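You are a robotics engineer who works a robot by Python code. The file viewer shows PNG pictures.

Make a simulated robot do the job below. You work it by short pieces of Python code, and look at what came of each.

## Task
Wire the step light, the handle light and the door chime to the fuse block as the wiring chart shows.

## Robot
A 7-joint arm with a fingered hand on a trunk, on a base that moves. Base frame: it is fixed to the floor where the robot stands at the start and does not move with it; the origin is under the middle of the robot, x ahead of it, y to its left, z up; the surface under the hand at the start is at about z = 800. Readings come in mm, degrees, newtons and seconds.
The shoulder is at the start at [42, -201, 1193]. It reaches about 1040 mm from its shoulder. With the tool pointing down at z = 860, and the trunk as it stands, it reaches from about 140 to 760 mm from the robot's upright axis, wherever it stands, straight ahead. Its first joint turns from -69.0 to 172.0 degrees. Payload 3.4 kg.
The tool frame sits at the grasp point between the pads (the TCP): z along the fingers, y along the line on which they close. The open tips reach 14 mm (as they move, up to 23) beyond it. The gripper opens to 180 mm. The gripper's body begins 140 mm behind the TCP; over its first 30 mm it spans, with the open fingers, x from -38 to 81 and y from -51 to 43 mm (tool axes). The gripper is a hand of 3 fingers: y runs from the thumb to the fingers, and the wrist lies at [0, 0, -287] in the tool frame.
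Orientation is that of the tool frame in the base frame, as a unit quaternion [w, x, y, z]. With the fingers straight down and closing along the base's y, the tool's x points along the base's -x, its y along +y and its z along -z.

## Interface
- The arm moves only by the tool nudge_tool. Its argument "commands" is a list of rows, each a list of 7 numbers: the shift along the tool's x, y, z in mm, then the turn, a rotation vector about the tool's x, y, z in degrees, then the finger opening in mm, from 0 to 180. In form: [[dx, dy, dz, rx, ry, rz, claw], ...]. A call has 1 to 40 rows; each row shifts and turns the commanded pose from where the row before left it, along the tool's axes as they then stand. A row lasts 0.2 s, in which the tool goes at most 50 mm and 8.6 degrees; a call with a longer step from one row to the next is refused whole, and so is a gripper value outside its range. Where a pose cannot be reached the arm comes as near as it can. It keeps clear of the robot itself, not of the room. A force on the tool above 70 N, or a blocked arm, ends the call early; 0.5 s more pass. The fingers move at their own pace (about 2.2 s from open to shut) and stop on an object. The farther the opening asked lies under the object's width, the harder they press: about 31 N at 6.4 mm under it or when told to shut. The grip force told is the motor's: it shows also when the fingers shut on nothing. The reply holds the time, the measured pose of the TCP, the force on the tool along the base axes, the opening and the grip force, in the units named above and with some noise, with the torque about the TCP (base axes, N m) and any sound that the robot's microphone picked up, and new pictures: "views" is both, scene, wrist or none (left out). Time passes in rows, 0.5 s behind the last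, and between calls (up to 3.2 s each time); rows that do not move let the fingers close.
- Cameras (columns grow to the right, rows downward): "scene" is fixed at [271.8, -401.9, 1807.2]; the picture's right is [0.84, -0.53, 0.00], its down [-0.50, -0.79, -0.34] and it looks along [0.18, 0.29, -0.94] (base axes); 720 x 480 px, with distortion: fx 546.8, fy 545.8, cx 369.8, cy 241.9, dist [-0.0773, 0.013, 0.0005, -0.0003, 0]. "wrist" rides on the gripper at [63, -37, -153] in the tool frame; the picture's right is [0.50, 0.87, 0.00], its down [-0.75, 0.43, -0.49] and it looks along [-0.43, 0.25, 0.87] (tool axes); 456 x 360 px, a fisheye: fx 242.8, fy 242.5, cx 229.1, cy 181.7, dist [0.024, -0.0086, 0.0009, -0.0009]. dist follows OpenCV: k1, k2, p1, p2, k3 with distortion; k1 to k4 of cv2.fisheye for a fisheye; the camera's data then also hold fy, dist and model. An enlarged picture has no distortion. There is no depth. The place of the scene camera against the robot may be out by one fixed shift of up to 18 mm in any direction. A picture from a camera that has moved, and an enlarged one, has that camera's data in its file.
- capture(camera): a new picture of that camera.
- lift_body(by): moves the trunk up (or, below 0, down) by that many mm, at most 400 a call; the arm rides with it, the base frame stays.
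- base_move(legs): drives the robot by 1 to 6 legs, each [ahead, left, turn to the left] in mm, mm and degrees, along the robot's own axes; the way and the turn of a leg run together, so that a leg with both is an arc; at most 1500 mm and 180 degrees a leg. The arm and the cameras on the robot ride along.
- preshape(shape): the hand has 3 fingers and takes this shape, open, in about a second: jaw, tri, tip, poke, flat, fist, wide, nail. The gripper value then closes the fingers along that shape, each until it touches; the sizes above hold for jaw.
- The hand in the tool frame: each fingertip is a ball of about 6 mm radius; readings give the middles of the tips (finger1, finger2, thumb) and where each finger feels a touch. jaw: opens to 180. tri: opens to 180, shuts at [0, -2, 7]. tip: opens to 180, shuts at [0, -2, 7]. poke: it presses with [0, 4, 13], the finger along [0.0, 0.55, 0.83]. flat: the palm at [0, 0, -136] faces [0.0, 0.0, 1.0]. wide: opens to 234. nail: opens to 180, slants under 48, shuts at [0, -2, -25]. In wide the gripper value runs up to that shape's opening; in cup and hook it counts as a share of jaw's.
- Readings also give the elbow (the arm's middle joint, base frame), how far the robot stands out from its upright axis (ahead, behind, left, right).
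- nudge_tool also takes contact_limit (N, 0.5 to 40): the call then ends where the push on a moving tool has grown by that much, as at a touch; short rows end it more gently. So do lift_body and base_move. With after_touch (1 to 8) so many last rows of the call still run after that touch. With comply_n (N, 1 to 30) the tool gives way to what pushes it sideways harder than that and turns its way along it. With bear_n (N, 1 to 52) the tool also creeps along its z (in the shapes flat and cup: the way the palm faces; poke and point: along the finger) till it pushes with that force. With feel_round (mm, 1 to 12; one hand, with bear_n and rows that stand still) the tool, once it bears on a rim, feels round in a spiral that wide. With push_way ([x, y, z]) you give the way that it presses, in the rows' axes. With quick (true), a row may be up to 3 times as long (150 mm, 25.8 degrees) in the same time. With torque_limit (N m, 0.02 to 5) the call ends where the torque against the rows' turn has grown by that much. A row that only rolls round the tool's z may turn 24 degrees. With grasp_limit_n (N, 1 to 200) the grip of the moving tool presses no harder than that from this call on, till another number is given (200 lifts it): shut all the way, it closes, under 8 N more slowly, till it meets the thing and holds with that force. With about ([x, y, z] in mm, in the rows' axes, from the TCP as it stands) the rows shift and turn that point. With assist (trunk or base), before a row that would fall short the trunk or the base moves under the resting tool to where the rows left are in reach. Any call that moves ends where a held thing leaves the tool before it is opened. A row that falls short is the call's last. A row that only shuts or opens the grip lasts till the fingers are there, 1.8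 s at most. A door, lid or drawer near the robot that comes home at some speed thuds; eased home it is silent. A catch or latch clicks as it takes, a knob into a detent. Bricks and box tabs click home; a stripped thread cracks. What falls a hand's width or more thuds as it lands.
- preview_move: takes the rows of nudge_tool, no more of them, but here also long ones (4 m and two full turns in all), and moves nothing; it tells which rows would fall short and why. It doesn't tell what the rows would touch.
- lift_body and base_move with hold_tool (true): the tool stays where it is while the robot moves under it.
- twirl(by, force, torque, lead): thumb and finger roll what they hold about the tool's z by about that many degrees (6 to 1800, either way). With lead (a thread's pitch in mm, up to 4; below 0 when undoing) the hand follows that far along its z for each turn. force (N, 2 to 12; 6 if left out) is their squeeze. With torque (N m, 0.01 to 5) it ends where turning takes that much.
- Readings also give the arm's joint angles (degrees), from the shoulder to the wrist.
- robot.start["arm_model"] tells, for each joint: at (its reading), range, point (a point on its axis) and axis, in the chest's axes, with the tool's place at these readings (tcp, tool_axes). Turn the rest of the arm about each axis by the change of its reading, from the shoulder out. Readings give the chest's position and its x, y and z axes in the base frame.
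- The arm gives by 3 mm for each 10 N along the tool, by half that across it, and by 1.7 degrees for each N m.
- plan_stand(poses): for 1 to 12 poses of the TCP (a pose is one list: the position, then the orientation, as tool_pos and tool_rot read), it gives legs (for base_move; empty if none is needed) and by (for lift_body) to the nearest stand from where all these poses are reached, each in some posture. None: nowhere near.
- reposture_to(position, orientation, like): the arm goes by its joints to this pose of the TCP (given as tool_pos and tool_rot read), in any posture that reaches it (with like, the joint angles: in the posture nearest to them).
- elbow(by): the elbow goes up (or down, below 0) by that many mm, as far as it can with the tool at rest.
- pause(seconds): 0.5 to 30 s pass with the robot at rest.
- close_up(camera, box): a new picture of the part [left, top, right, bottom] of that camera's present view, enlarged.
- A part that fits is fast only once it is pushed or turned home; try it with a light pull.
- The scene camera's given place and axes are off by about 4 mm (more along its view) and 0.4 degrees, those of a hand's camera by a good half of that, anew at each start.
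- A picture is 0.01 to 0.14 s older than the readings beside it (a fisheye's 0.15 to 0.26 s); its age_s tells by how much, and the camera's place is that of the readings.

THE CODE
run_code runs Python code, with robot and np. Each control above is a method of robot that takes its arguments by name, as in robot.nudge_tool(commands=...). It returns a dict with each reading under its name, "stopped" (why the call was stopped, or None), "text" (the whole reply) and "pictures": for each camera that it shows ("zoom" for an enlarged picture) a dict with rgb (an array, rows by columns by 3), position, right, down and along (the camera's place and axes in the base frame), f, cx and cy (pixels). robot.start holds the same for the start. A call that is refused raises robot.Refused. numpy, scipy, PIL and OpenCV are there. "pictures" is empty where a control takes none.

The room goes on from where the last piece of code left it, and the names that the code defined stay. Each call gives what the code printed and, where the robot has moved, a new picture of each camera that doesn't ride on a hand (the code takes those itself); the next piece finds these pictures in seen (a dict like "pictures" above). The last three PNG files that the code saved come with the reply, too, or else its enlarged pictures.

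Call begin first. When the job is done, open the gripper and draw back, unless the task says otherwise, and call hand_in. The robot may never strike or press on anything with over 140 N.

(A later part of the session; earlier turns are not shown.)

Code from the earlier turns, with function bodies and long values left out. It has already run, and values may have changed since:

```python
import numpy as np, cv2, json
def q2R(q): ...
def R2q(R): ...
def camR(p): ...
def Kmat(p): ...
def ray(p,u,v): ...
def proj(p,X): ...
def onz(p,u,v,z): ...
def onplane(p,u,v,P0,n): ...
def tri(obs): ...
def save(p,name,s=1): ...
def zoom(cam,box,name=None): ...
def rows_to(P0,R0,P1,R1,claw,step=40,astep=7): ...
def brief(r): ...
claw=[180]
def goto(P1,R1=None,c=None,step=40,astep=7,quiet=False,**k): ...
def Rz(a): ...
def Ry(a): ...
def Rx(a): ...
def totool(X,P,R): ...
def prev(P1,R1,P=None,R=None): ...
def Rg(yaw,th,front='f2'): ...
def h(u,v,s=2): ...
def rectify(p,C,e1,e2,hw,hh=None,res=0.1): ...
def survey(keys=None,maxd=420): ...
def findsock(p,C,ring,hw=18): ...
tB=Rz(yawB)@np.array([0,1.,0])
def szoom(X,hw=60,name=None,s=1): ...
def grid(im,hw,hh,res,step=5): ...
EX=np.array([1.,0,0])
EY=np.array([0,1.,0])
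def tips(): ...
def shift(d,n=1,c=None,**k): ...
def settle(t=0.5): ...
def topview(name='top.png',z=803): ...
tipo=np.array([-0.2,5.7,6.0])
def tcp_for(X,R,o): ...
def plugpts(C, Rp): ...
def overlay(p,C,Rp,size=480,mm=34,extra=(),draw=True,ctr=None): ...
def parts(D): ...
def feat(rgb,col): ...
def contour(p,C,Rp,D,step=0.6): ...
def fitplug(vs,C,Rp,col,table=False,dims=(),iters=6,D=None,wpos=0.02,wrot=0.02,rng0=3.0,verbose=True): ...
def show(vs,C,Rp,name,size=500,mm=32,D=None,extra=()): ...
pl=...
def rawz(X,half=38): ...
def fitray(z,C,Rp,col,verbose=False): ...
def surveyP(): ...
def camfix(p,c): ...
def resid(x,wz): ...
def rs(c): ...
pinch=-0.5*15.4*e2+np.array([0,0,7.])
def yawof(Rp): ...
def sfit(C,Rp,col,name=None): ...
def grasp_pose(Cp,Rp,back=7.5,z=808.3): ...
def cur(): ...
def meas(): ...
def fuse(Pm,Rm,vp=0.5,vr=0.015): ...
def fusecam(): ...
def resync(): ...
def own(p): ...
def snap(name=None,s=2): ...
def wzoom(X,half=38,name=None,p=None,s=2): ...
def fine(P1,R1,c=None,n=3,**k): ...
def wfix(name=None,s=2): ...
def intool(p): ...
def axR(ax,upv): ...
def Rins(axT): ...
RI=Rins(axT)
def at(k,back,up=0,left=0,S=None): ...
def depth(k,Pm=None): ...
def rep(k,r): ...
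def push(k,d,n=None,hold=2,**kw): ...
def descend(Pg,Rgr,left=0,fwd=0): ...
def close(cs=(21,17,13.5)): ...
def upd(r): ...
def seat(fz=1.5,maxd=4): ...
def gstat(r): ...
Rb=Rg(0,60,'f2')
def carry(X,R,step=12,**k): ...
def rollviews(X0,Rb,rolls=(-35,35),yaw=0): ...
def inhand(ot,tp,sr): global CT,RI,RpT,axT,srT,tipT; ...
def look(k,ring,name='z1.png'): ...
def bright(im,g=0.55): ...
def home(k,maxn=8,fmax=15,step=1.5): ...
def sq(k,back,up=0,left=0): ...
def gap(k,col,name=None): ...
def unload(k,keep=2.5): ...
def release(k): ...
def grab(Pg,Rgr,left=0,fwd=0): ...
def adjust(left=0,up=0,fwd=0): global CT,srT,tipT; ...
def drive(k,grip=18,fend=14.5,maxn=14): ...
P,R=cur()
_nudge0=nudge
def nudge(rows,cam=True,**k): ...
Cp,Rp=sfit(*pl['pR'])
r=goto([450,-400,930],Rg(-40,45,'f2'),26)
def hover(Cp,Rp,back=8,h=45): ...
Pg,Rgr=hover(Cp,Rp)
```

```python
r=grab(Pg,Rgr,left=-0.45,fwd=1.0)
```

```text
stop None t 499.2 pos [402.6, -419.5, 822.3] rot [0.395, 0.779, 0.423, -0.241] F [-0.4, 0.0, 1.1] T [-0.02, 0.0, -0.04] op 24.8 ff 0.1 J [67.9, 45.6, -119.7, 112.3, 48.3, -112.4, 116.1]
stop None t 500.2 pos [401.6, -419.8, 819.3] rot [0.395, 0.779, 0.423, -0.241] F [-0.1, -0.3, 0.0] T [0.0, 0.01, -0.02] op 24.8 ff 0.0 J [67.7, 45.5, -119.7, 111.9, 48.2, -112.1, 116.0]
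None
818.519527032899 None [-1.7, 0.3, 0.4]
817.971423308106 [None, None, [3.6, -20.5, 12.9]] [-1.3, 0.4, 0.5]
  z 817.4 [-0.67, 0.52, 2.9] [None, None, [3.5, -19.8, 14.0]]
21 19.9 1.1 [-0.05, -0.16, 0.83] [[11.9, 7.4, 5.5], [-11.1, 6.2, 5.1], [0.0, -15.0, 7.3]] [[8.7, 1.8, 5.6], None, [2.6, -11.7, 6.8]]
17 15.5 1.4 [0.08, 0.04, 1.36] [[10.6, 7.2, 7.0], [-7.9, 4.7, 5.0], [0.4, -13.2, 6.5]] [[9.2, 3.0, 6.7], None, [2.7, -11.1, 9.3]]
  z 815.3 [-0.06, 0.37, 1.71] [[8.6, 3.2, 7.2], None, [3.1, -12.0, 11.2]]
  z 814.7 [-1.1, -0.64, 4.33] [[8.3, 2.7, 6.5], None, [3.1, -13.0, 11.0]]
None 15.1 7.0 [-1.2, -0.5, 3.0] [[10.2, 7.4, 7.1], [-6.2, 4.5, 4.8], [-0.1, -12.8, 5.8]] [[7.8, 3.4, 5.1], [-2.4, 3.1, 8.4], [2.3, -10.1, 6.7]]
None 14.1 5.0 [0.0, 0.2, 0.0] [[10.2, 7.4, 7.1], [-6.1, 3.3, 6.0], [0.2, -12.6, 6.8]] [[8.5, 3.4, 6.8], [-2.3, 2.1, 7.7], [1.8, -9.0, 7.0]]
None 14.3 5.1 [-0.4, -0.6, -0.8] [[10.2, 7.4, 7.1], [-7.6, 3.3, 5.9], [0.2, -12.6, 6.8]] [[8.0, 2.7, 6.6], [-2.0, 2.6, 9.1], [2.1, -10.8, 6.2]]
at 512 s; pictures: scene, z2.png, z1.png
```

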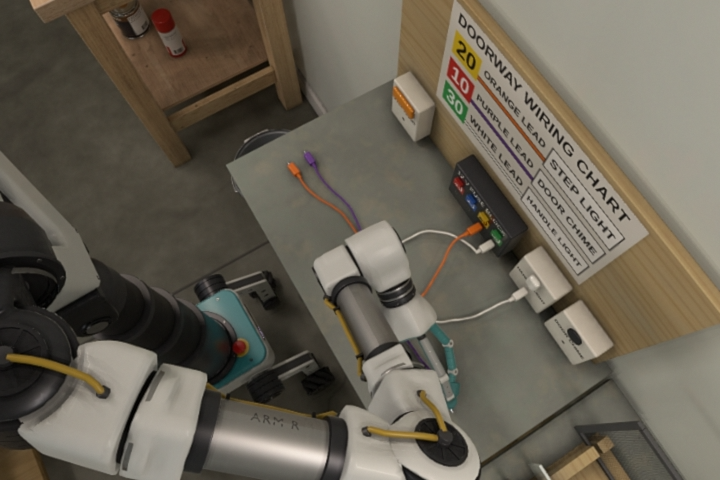

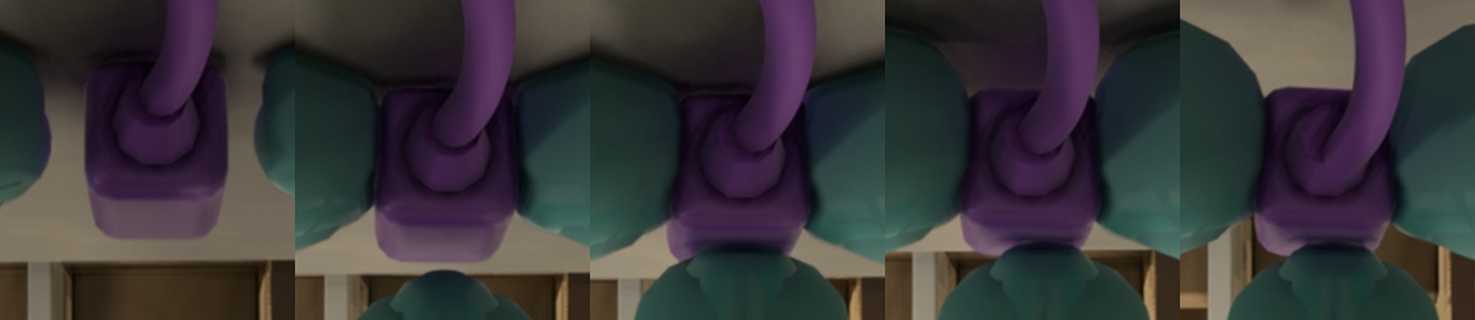

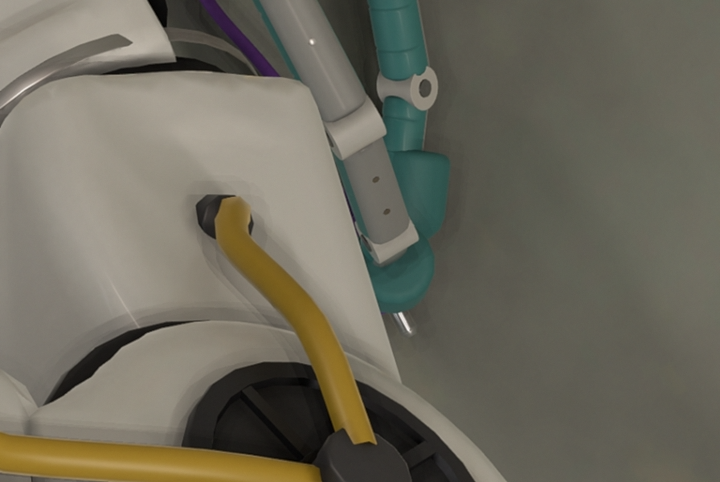

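```python
prev(np.array([445,-512,850])-Rg(-80,55,'f2')@pinch,Rg(-80,55,'f2'))
r=carry([445,-512,850],Rg(-80,55,'f2'),step=7)
w0=wfix()
if not r['stopped']: r=carry([505,-480,875],Rg(-40,57,'f2'),step=8)
if not r['stopped']: r=carry([550,-455,885],Rb,step=8)
topview()
if not r['stopped']:
    ot=rollviews(np.array([553,-450,888.]),Rb,rolls=(35,-35))
    w2=wfix(); save(np.hstack([w0['rgb'],w2['rgb']]),'z2.png')
```

```text
every row is in reach
None 15.2 3.3 [-0.1, 0.0, -0.4] [[10.2, 7.4, 7.1], [-7.8, 3.8, 4.8], [0.2, -12.6, 6.8]] [[7.9, 3.0, 7.1], None, [1.9, -9.1, 7.2]]
  elbow [234.3, -514.6, 1242.4] [75.8, 58.1, -127.2, 115.3, 32.6, -102.2, 98.4]
None 14.7 4.5 [-0.3, -0.2, -0.1] [[10.2, 7.4, 7.1], [-6.4, 3.5, 5.4], [0.2, -12.6, 6.8]] [[7.6, 3.1, 7.0], [-1.7, 1.7, 9.6], [1.2, -9.1, 7.3]]
  elbow [143.3, -560.9, 1250.6] [68.7, 73.1, -124.8, 120.9, -7.8, -80.0, 72.0]
None 14.7 4.8 [-0.2, -0.1, -0.7] [[10.2, 7.4, 7.1], [-5.6, 3.7, 5.7], [0.2, -12.6, 6.8]] [[8.0, 2.7, 6.2], [-1.9, 2.1, 8.9], [2.0, -8.4, 7.0]]
  elbow [66.9, -583.9, 1281.3] [65.4, 85.8, -117.4, 105.1, -50.3, -29.4, 78.2]
every row is in reach
fine 1 [-0.08 -0.05  0.02] None elbow [-47.5, -520.5, 1113.3] F [-0.5, 0.6, -0.3]
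every row is in reach
fine 1 [-0.37  0.44 -0.12] None elbow [36.2, -556.0, 1164.1] F [0.2, 0.3, -1.6]
at 532 s; pictures: scene, top.png, z1.png, z2.png
```

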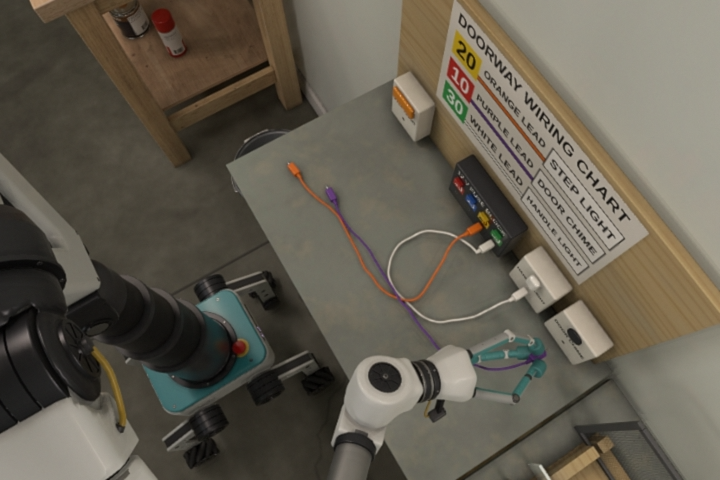

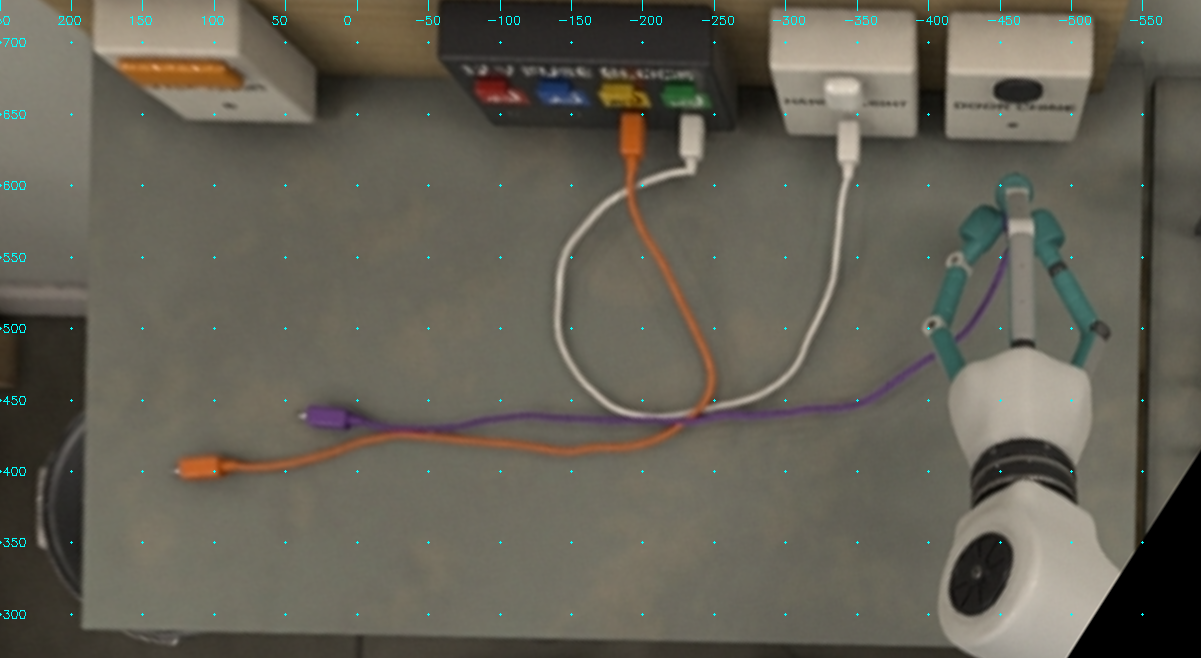

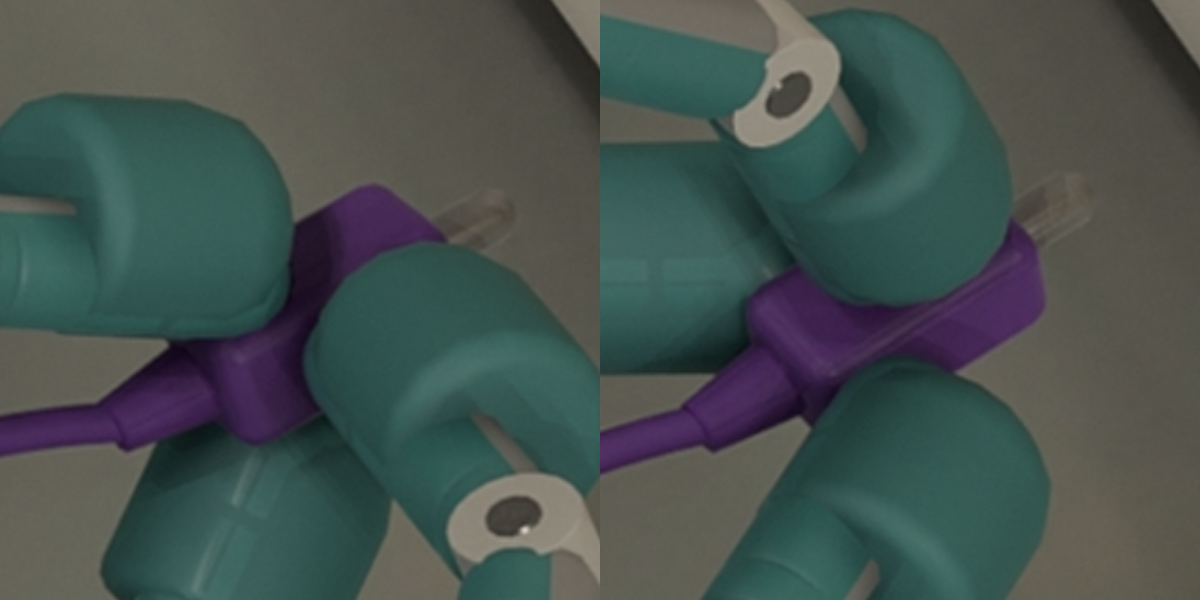

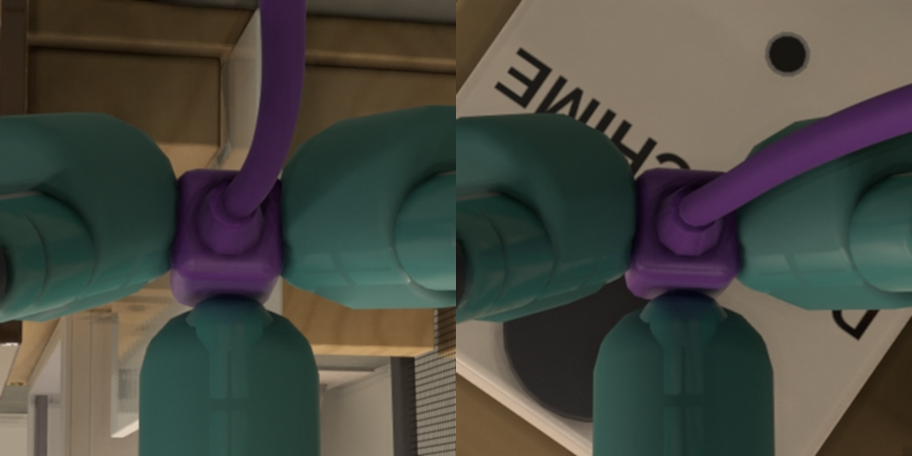

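```python
inhand(ot,[(514,201),(491,185)],[(114,427),(97,430)])
prev(at('chime',25,18),RI)
r=goto(at('chime',35,28),RI,step=10,astep=5); gstat(r)
r=fine(at('chime',10,19),RI,step=8,contact_limit=3)
w,b=look('chime',False)
```

```text
err [0.89 0.89] [0.58 0.58] len 47.7 tip [31.48 -2.98 -0.9 ] sr [-16.01   0.23   1.53] pitch -2.9 yaw -3.9
every row is in reach
stop None t 534.3 pos [557.1, -458.5, 883.7] rot [0.466, 0.206, 0.85, 0.133] F [0.4, -1.3, -0.3] T [-0.04, -0.02, 0.02] op 13.9 ff 3.6 J [-14.5, 78.1, -29.3, 102.9, -40.3, -19.0, 55.8]
None 13.9 3.6 [0.4, -1.3, -0.3] [[9.4, 7.3, 7.1], [-6.9, 4.3, 6.2], [0.2, -12.6, 6.8]] [[8.1, 3.6, 6.9], None, [2.1, -9.6, 7.2]]
fine 2 [-0.02 -0.17  0.04] None elbow [35.4, -565.1, 1195.7] F [0.0, 0.7, -0.7]
socket seen [-0.01 -0.3  -0.2 ] 0.72
at 538 s; pictures: scene, z1.png
```

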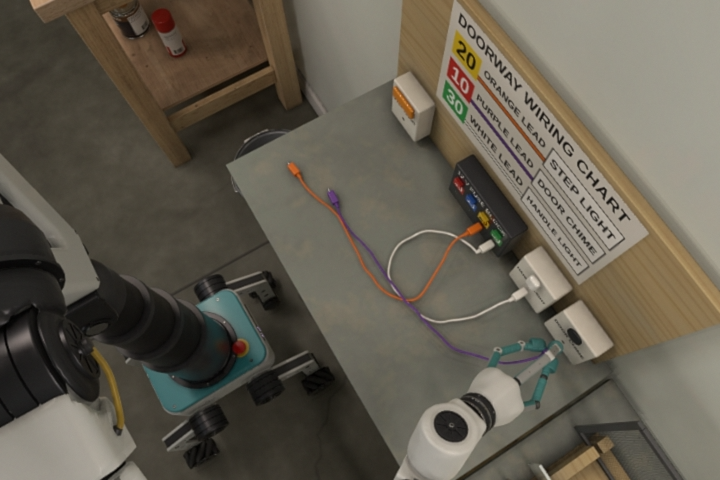

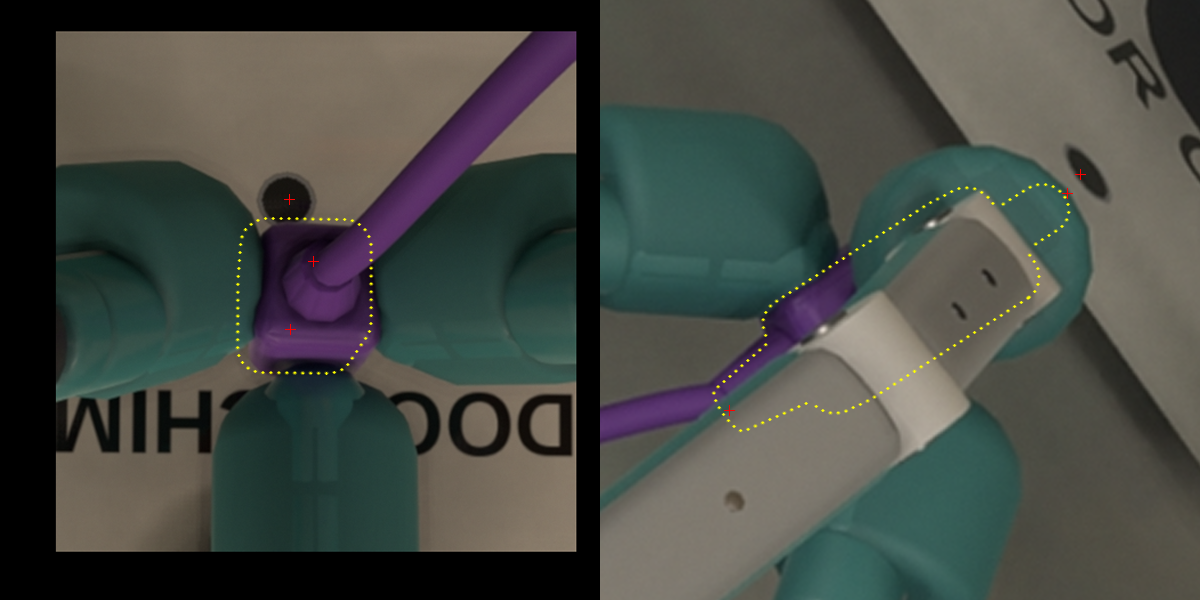

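```python
adjust(left=1.7,up=0.0,fwd=-0.5)
r=fine(at('chime',3,0),RI,step=4,contact_limit=3); rep('chime',r)
w0=wfix()
r=push('chime',4,hold=3,contact_limit=4)
r=push('chime',2.5,hold=3,contact_limit=4)
w,b=look('chime',False)
save(np.hstack([w0['rgb'],w['rgb']]),'z2.png')
```

```text
fine 1 [-0.27  0.02 -0.11] None elbow [39.0, -556.3, 1174.3] F [-0.5, -0.5, 0.4]
in,left,up est [-3.27 -0.02 -0.1 ] meas [-3.92 -0.15 -0.12] F [-0.5, -0.5, 0.4] T [-0.01, 0.02, 0.01] ff 2.7 | None | []
in,left,up est [ 0.53  0.13 -0.34] meas [ 0.08 -0.05 -0.62] F [-0.34, 0.3, -0.39] T [0.03, 0.03, 0.01] ff 3.4 | None | []
in,left,up est [ 2.66  0.23 -0.43] meas [ 1.54  1.25 -0.16] F [-0.44, -0.18, -0.29] T [0.01, 0.0, -0.01] ff 3.2 | None | []
socket seen [0.03 1.1  6.2 ] 0.64
at 543 s; pictures: scene, z1.png, z2.png
```

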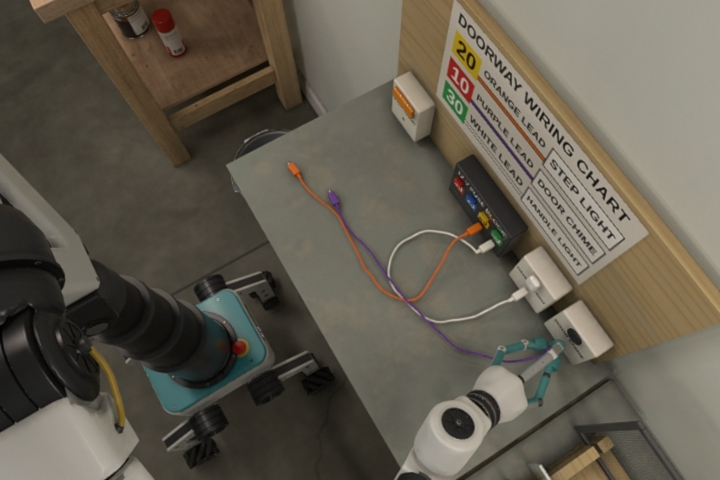

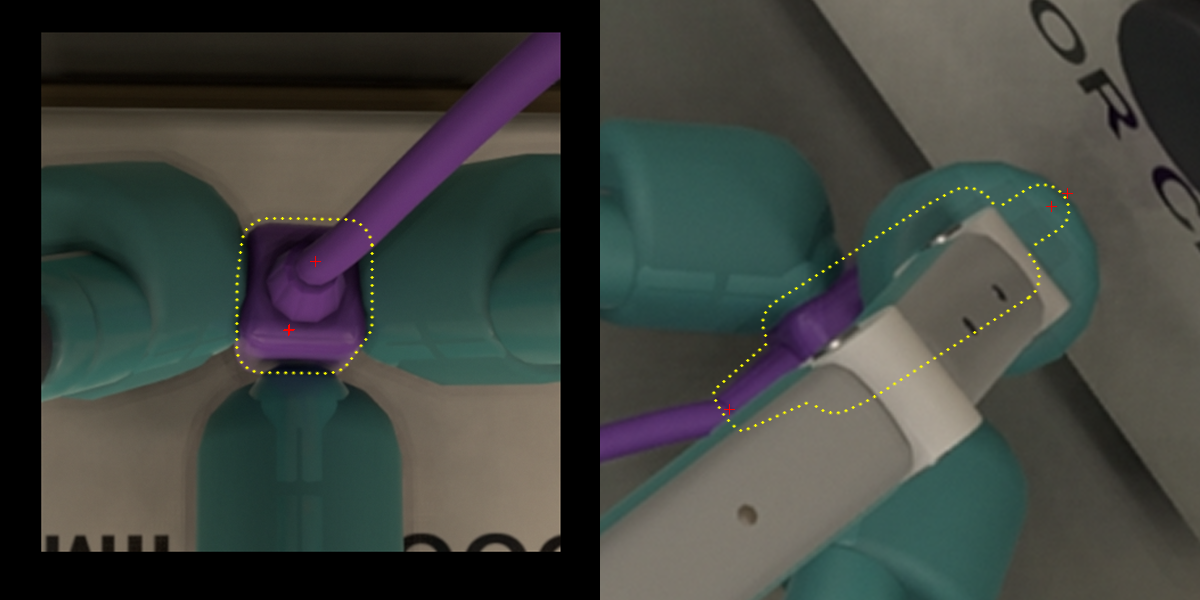

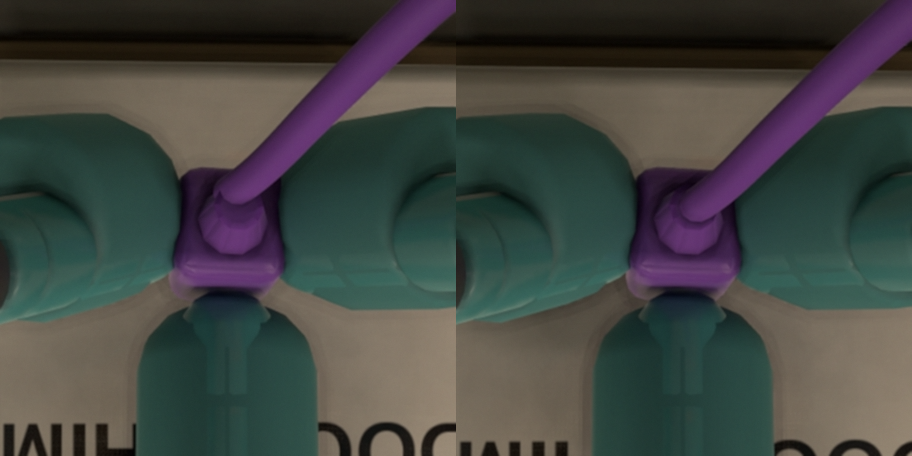

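```python
r=push('chime',1.5,hold=3,contact_limit=4)
if r['mean force'][0]>-1: r=push('chime',1.2,hold=3,contact_limit=4)
print(drive('chime'))
```

```text
in,left,up est [ 3.83  0.06 -0.25] meas [ 2.57 -0.23  0.74] F [-1.92, 0.38, 0.11] T [0.01, 0.02, 0.0] ff 3.4 | None | []
in,left,up est [ 4.83  0.06 -0.25] meas [4.5  0.43 0.09] F [-1.74, -0.25, 0.83] T [0.03, -0.03, -0.04] ff 12.7 | None | []
in,left,up est [ 6.33  0.02 -0.19] meas [ 4.91 -0.    1.38] F [-3.02, -0.24, 1.76] T [-0.02, -0.08, -0.01] ff 18.4 | None | []
in,left,up est [ 7.83 -0.01 -0.04] meas [6.1  0.24 1.15] F [-4.87, -0.43, 2.39] T [0.02, 0.01, 0.0] ff 18.2 | None | []
in,left,up est [ 9.34 -0.08  0.14] meas [ 7.   -0.67  2.58] F [-5.98, -0.17, 2.46] T [0.02, 0.03, 0.0] ff 17.9 | None | []
in,left,up est [10.84 -0.1   0.28] meas [8.68 0.17 0.08] F [-7.65, -0.73, 3.18] T [0.02, -0.03, 0.0] ff 18.6 | None | []
in,left,up est [12.34 -0.21  0.47] meas [8.86 0.43 1.44] F [-8.85, 0.15, 3.43] T [0.02, -0.02, 0.0] ff 18.1 | None | []
in,left,up est [13.84 -0.19  0.66] meas [9.35 0.65 1.44] F [-10.24, -0.37, 3.57] T [0.01, 0.02, -0.04] ff 17.8 | None | []
in,left,up est [15.34 -0.25  0.81] meas [ 9.91 -0.61  1.01] F [-11.64, -0.18, 3.23] T [-0.01, 0.02, -0.03] ff 18.1 | None | []
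in,left,up est [16.84 -0.27  0.86] meas [11.27  0.63  2.91] F [-9.34, 0.01, 2.57] T [0.0, 0.03, -0.02] ff 18.1 | None | ['heard: snap']
in,left,up est [18.34 -0.27  0.89] meas [13.   -1.55  0.81] F [-10.6, 0.07, 2.39] T [-0.01, 0.01, 0.0] ff 18.0 | None | []
in,left,up est [19.84 -0.26  0.85] meas [13.1  -1.35  0.63] F [-11.96, 0.24, 3.04] T [0.0, 0.02, -0.01] ff 18.3 | None | []
in,left,up est [21.34 -0.23  0.86] meas [13.5  -1.34  0.31] F [-14.55, -0.02, 3.34] T [0.03, 0.04, -0.03] ff 17.9 | None | []
None 15.3 17.9 [-14.5, -0.4, 3.3] [[10.0, 6.2, 6.1], [-3.3, 1.4, 3.5], [0.2, -12.4, 6.5]] [[7.9, 2.8, 5.0], [-0.6, 1.3, 9.4], [0.7, -8.9, 5.6]]
4
at 566 s; pictures: scene, z1.png, z2.png
```

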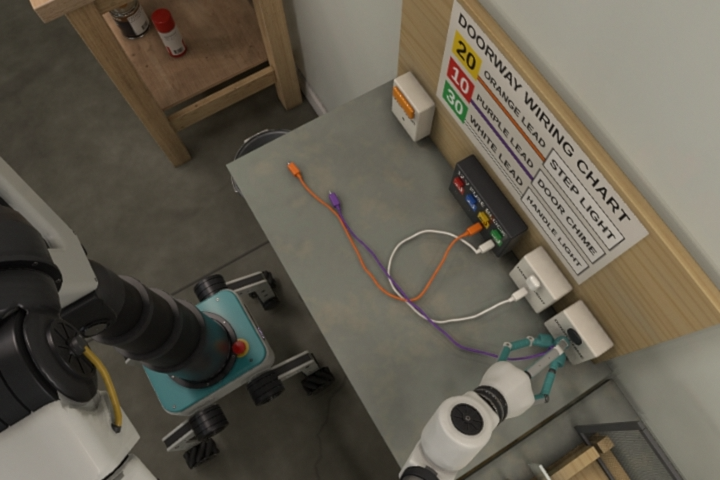

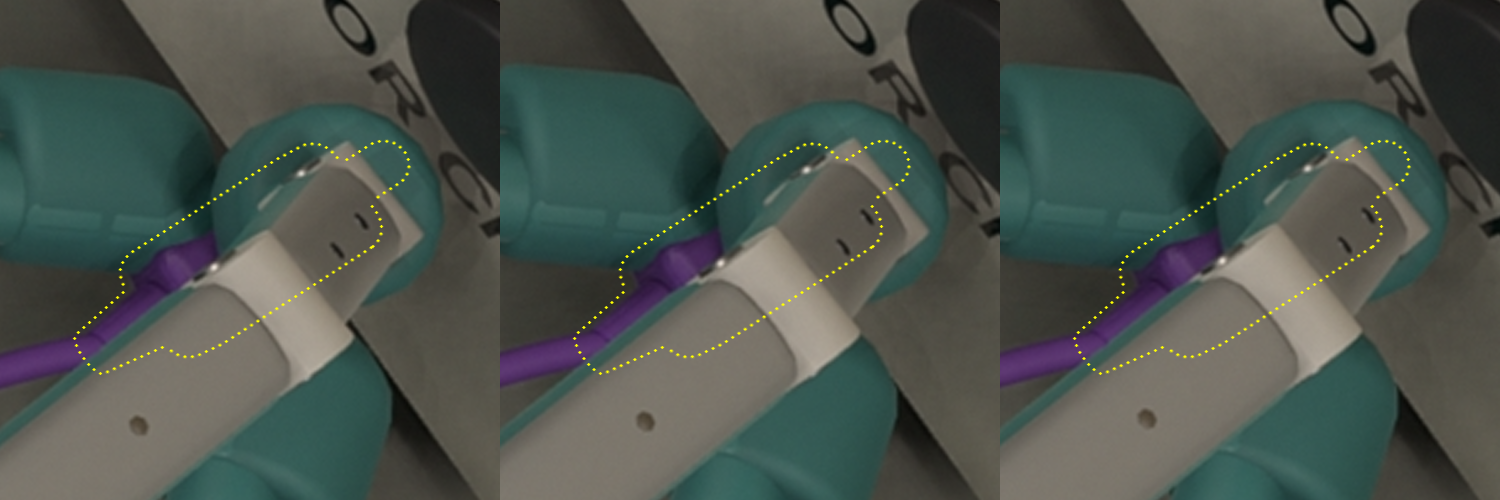

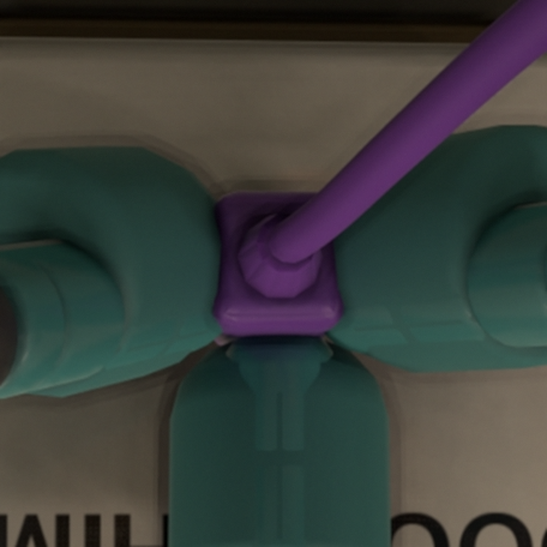

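```python
r=unload('chime',keep=1.0)
release('chime')
```

```text
in,left,up est [17.84 -0.32  1.36] meas [13.1  -1.45  0.31] F [-10.26, 0.65, 0.99] T [-0.02, 0.05, -0.03] ff 18.5 | None | []
in,left,up est [14.34 -0.25  1.51] meas [12.78  0.57  1.41] F [-4.01, 0.28, 0.5] T [-0.05, -0.03, -0.01] ff 17.8 | None | []
in,left,up est [13.13 -0.21  1.58] meas [12.78  0.57  1.71] F [-2.56, 0.36, -1.48] T [-0.03, -0.01, -0.02] ff 17.6 | None | []
in,left,up est [12.51 -0.13  1.36] meas [12.39  0.45  1.66] F [-0.98, 0.9, -0.81] T [0.01, 0.01, 0.0] ff 12.6 | None | []
stop None t 572.6 pos [604.9, -458.1, 857.3] rot [0.466, 0.211, 0.849, 0.134] F [-0.1, 0.1, 0.9] T [0.04, -0.01, -0.04] op 19.6 ff 0.1 J [2.2, 70.0, -41.0, 94.6, -31.3, -16.3, 43.5]
None [[13.0, 7.5, 5.3], [-6.1, 3.8, 4.7], [-0.1, -13.5, 5.4]]
stop None t 573.8 pos [593.7, -457.5, 860.4] rot [0.466, 0.211, 0.849, 0.135] F [-0.4, -0.1, -0.3] T [-0.01, 0.0, 0.03] op 23.5 ff 0.1 J [-1.6, 71.1, -38.1, 96.4, -33.1, -16.8, 45.4]
None []
None [0.4, 0.3, -0.3] None
None [-0.1, 0.0, 0.5] None
None [-0.1, -0.4, -0.5] None
at 579 s; pictures: scene, z1.png, z2.png
```

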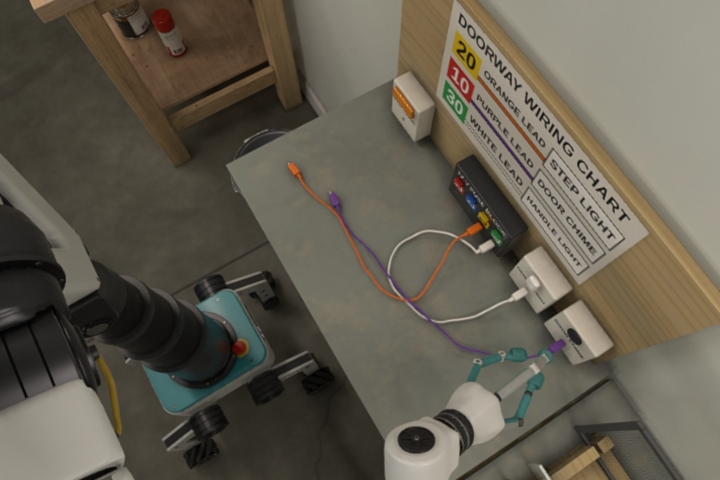

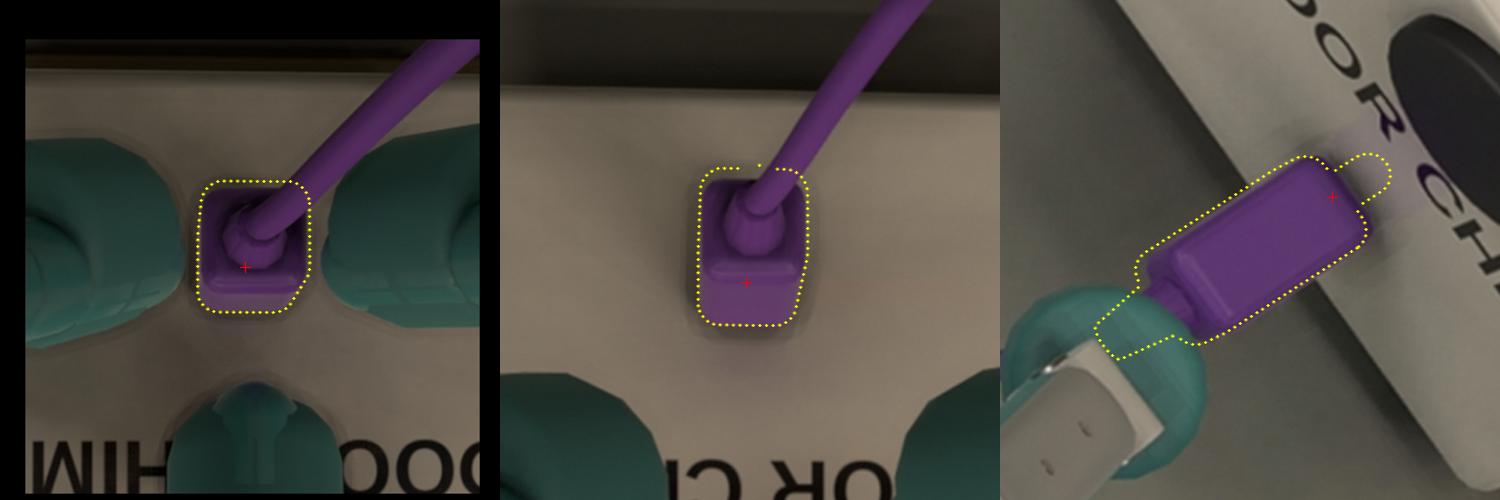

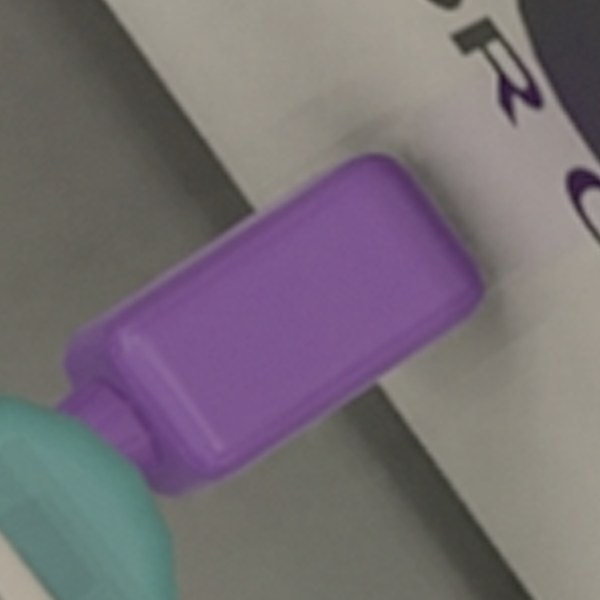

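```python
r=goto([520,-400,950],Rg(0,45,'f2'),26)
r=upd(robot.elbow(by=60)); resync(); print(r['elbow'],r['joint angles'])
z=szoom([425,30,805],75)
save(grid(rectify(z,[425,30,805],-EY,EX,110,60,.2),110,60,.2,10),'z1.png')
```

```text
stop None t 580.4 pos [521.5, -399.4, 949.0] rot [0.369, 0.238, 0.893, 0.098] F [0.4, 0.0, -0.3] T [-0.01, 0.0, 0.0] op 25.5 ff 0.0 J [-26.2, 100.2, -18.5, 128.7, -0.8, -35.8, 39.7]
[121.4, -562.5, 1408.1] [-32.9, 112.2, -18.6, 126.0, -14.6, -32.8, 63.1]
at 582 s; pictures: scene, z1.png
```

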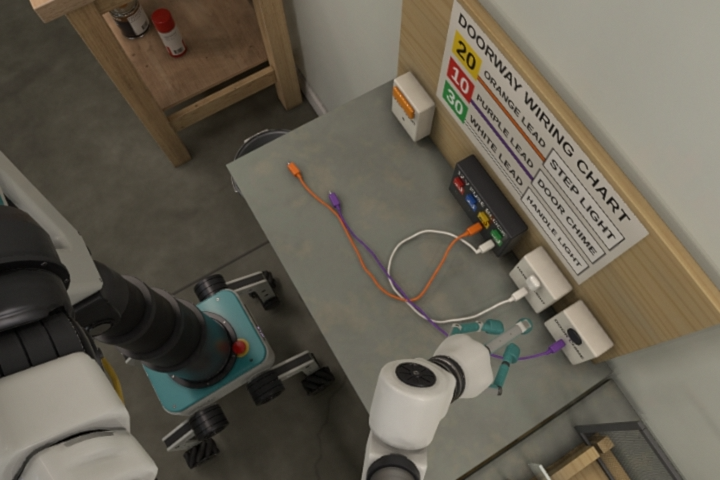

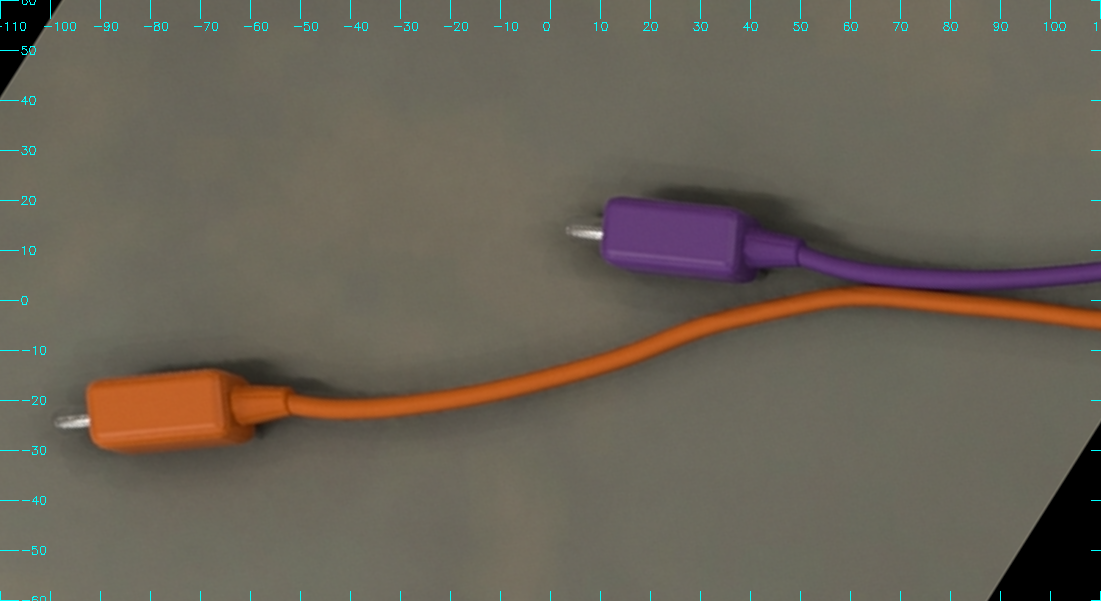

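```python
r=upd(robot.elbow(by=-120)); resync(); print(r['elbow'],r['joint angles'])
Rk=Rg(20,33,'thumb')
pr=prev([480,-150,940],Rg(0,40,'f2'))
if 'every row' in pr['text']:
    r=goto([480,-150,940],Rg(0,40,'f2'),26,step=25); print(r['elbow'])
    r=upd(robot.preshape(shape='poke')); claw[0]=0
    pr=prev(tcp_for([426,44,880],Rk,tipo),Rk)
```

```text
[45.7, -586.6, 1301.9] [-20.0, 89.1, -20.4, 128.9, 6.5, -39.7, 23.7]
every row is in reach
stop None t 587.2 pos [479.7, -150.3, 940.8] rot [0.333, 0.243, 0.907, 0.09] F [0.5, 0.0, 0.2] T [0.03, 0.01, -0.03] op 25.5 ff 0.0 J [13.9, 40.8, -53.0, 139.9, -0.7, -92.4, 2.7]
[116.2, -434.3, 1031.7]
every row is in reach
at 589 s; pictures: scene
```

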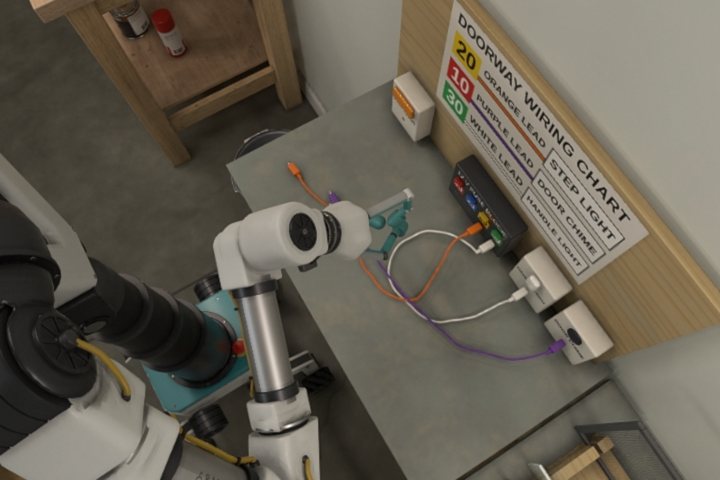

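```python
r=upd(robot.elbow(by=80)); resync(); print(r['elbow'],r['joint angles'])
prev(tcp_for([426,46,880],Rk,tipo),Rk)
r=goto(tcp_for([426,46,880],Rk,tipo),Rk,0,step=25); print(r['elbow'])
r=fine(tcp_for([426,46,826],Rk,tipo),Rk,0,step=12)
z=wzoom([426,46,803],70,None); 
im=z['rgb'].copy(); cv2.drawMarker(im,tuple(int(a) for a in proj(z,[426,46,801])),(255,0,0)); save(im,'z1.png',1.6)
```

```text
[172.6, -484.3, 1110.5] [32.8, 51.5, -74.2, 140.8, 4.5, -89.2, 20.2]
every row is in reach
stop None t 594.9 pos [426.2, 46.6, 885.9] rot [-0.23, 0.787, -0.548, 0.163] F [-0.7, -0.2, -0.6] T [0.0, 0.02, 0.02] op 0.2 ff 0.1 J [66.3, 28.7, -114.4, 132.9, 16.4, -83.8, -83.3]
[338.1, -359.5, 1171.3]
  (pose off by [0.7 0.8 4. ] )
fine 2 [ 0.39 -0.46 -0.24] None elbow [323.9, -360.9, 1147.0] F [0.3, 0.4, 0.3]
at 598 s; pictures: scene, z1.png
```

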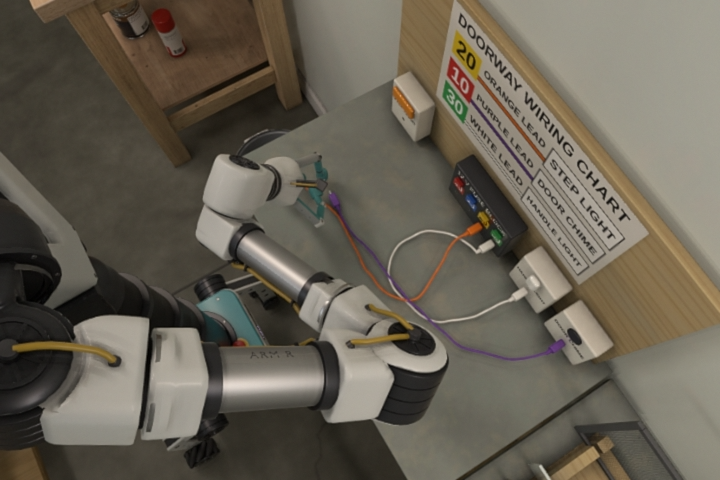

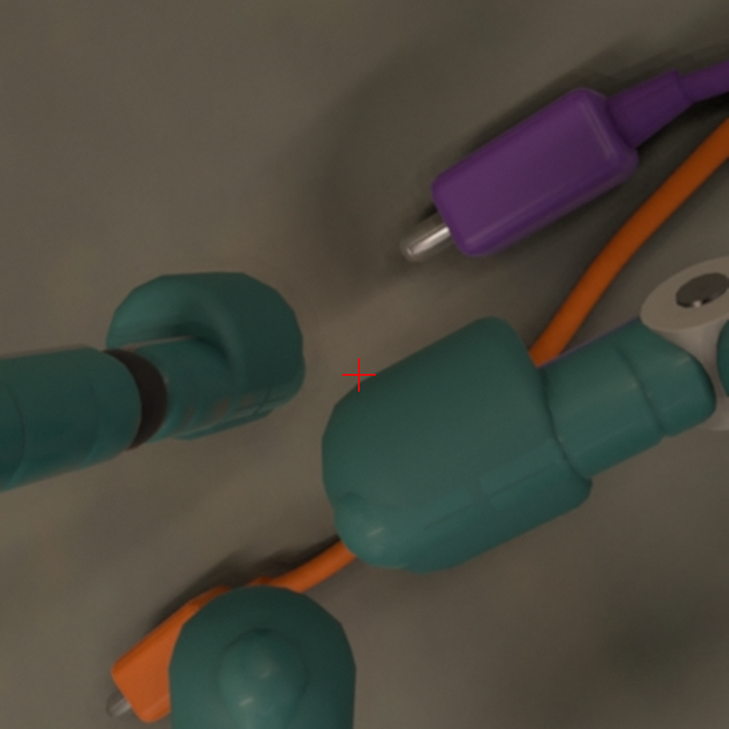

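```python
r=shift([0,0,-15],4,contact_limit=3)
r=shift([0,0,-8],10,contact_limit=1.5); brief(r); print(r.get('touch'))
r=shift([0,0,0.7])
for d in ([-22,-12,0],[-18,-22,0],[-14,-22,0]):
    r=shift(d,5,contact_limit=6); brief(r)
    if r['stopped']: break
r=shift([5,3,30],3); r=shift([0,0,60],3)
r=upd(robot.preshape(shape='jaw')); r=nudge([[0,0,0,0,0,0,26]])
pr=prev([470,-130,930],Rg(50,45,'f2'))
if 'every row' in pr['text']: r=goto([470,-130,930],Rg(50,45,'f2'),26,step=25); print(r['elbow'])
z=szoom([415,30,805],75)
save(grid(rectify(z,[415,30,805],-EY,EX,110,70,.2),110,70,.2,10),'z1.png')
```

```text
stop None t 601.4 pos [428.0, 45.9, 811.3] rot [-0.234, 0.786, -0.549, 0.163] F [-0.8, 0.3, 1.1] T [0.0, 0.02, -0.02] op 0.2 ff 0.1 J [60.3, 28.1, -118.1, 123.3, 8.2, -76.4, -82.0]
[None, None, [-0.4, 3.3, 11.2]]
stop None t 603.4 pos [406.7, 32.9, 813.1] rot [-0.234, 0.786, -0.549, 0.163] F [0.4, -0.5, 0.1] T [-0.02, 0.0, 0.0] op 0.2 ff 0.0 J [59.0, 29.9, -119.6, 126.2, 5.3, -78.3, -81.1]
stop None t 605.0 pos [389.3, 11.2, 812.7] rot [-0.235, 0.785, -0.549, 0.164] F [-0.1, 0.9, -0.8] T [0.01, -0.02, 0.01] op 0.2 ff 0.1 J [58.1, 33.3, -121.4, 129.3, 1.9, -78.8, -80.7]
stop None t 606.6 pos [374.5, -9.9, 811.7] rot [-0.234, 0.786, -0.549, 0.163] F [0.6, 1.2, 1.1] T [0.0, -0.02, -0.03] op 0.2 ff 0.0 J [57.2, 36.8, -123.2, 131.7, -1.4, -78.5, -80.6]
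every row is in reach
stop None t 616.7 pos [471.6, -130.3, 930.2] rot [0.293, -0.158, 0.91, 0.247] F [-0.1, 0.2, 0.1] T [0.02, 0.01, 0.0] op 25.0 ff 0.2 J [6.0, 60.8, -36.1, 137.2, 42.8, -49.0, -50.6]
[67.6, -526.9, 1123.3]
at 617 s; pictures: scene, z1.png
```

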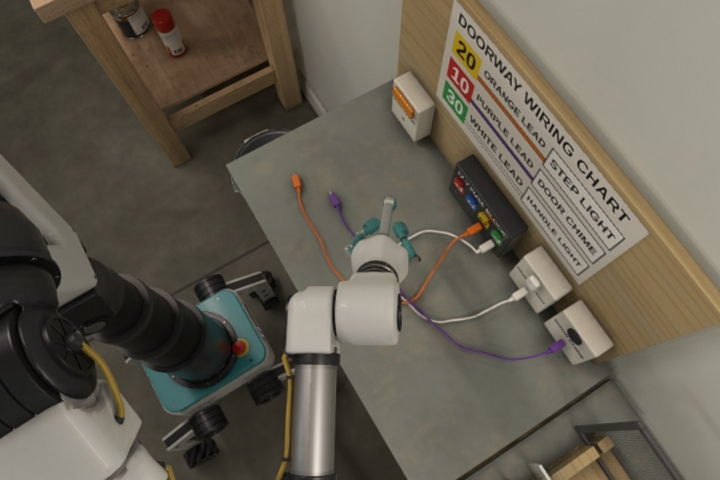

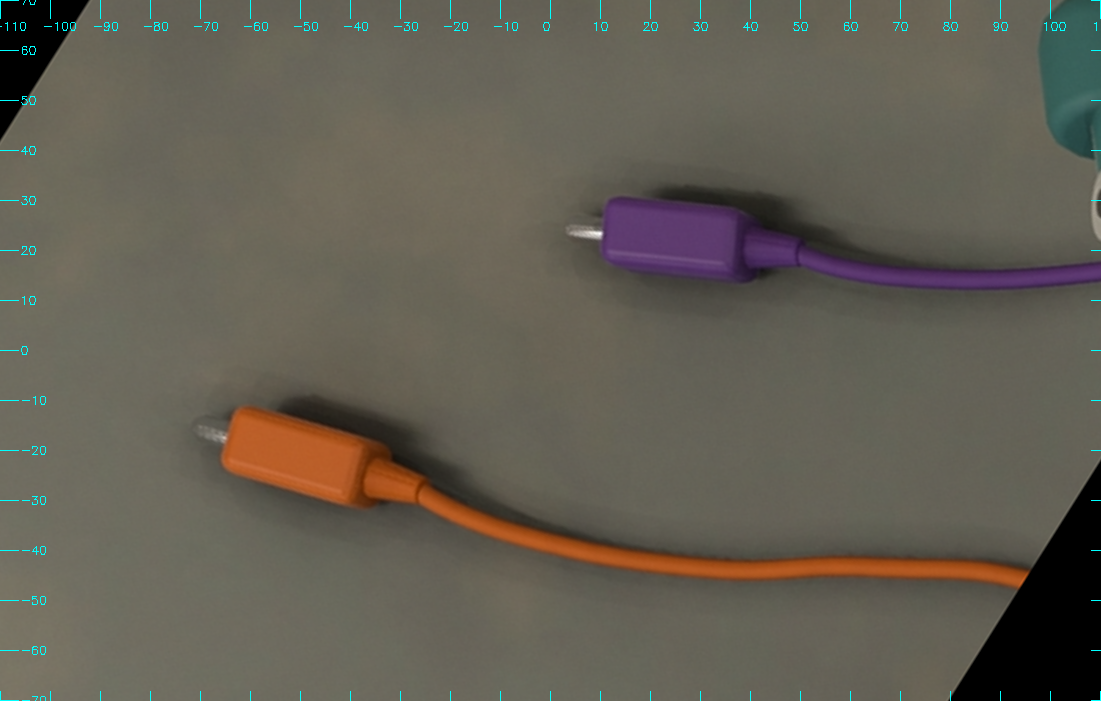

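```python
Cp,Rp=sfit(np.array([437,3,807.3]),Rz(85),'p')
Pg,Rgr=hover(Cp,Rp)
```

```text
fit C [436.65   2.56 807.29] yaw,pitch(down+),roll [84.16  0.02 -0.55] n [141] med 0.13 {}
score 29.3
every row is in reach
stop None t 618.6 pos [437.6, -6.9, 864.8] rot [0.25, -0.403, 0.79, 0.389] F [-0.3, 0.5, -0.8] T [-0.01, 0.0, 0.01] op 25.0 ff 0.1 J [22.6, 50.3, -51.7, 119.2, 82.7, -45.0, -104.7]
[139.7, -480.0, 1088.1]
fine 0 [-0.36 -0.64  0.31] None elbow [138.3, -479.5, 1084.6] F [-0.3, 0.5, 0.3]
fine 2 [ 0.05  0.27 -0.33] None elbow [138.2, -470.1, 1078.8] F [1.3, -0.5, -0.3]
[21.2, 48.5, -52.9, 115.5, 82.3, -43.5, -108.4]
at 622 s; pictures: scene, z1.png
```

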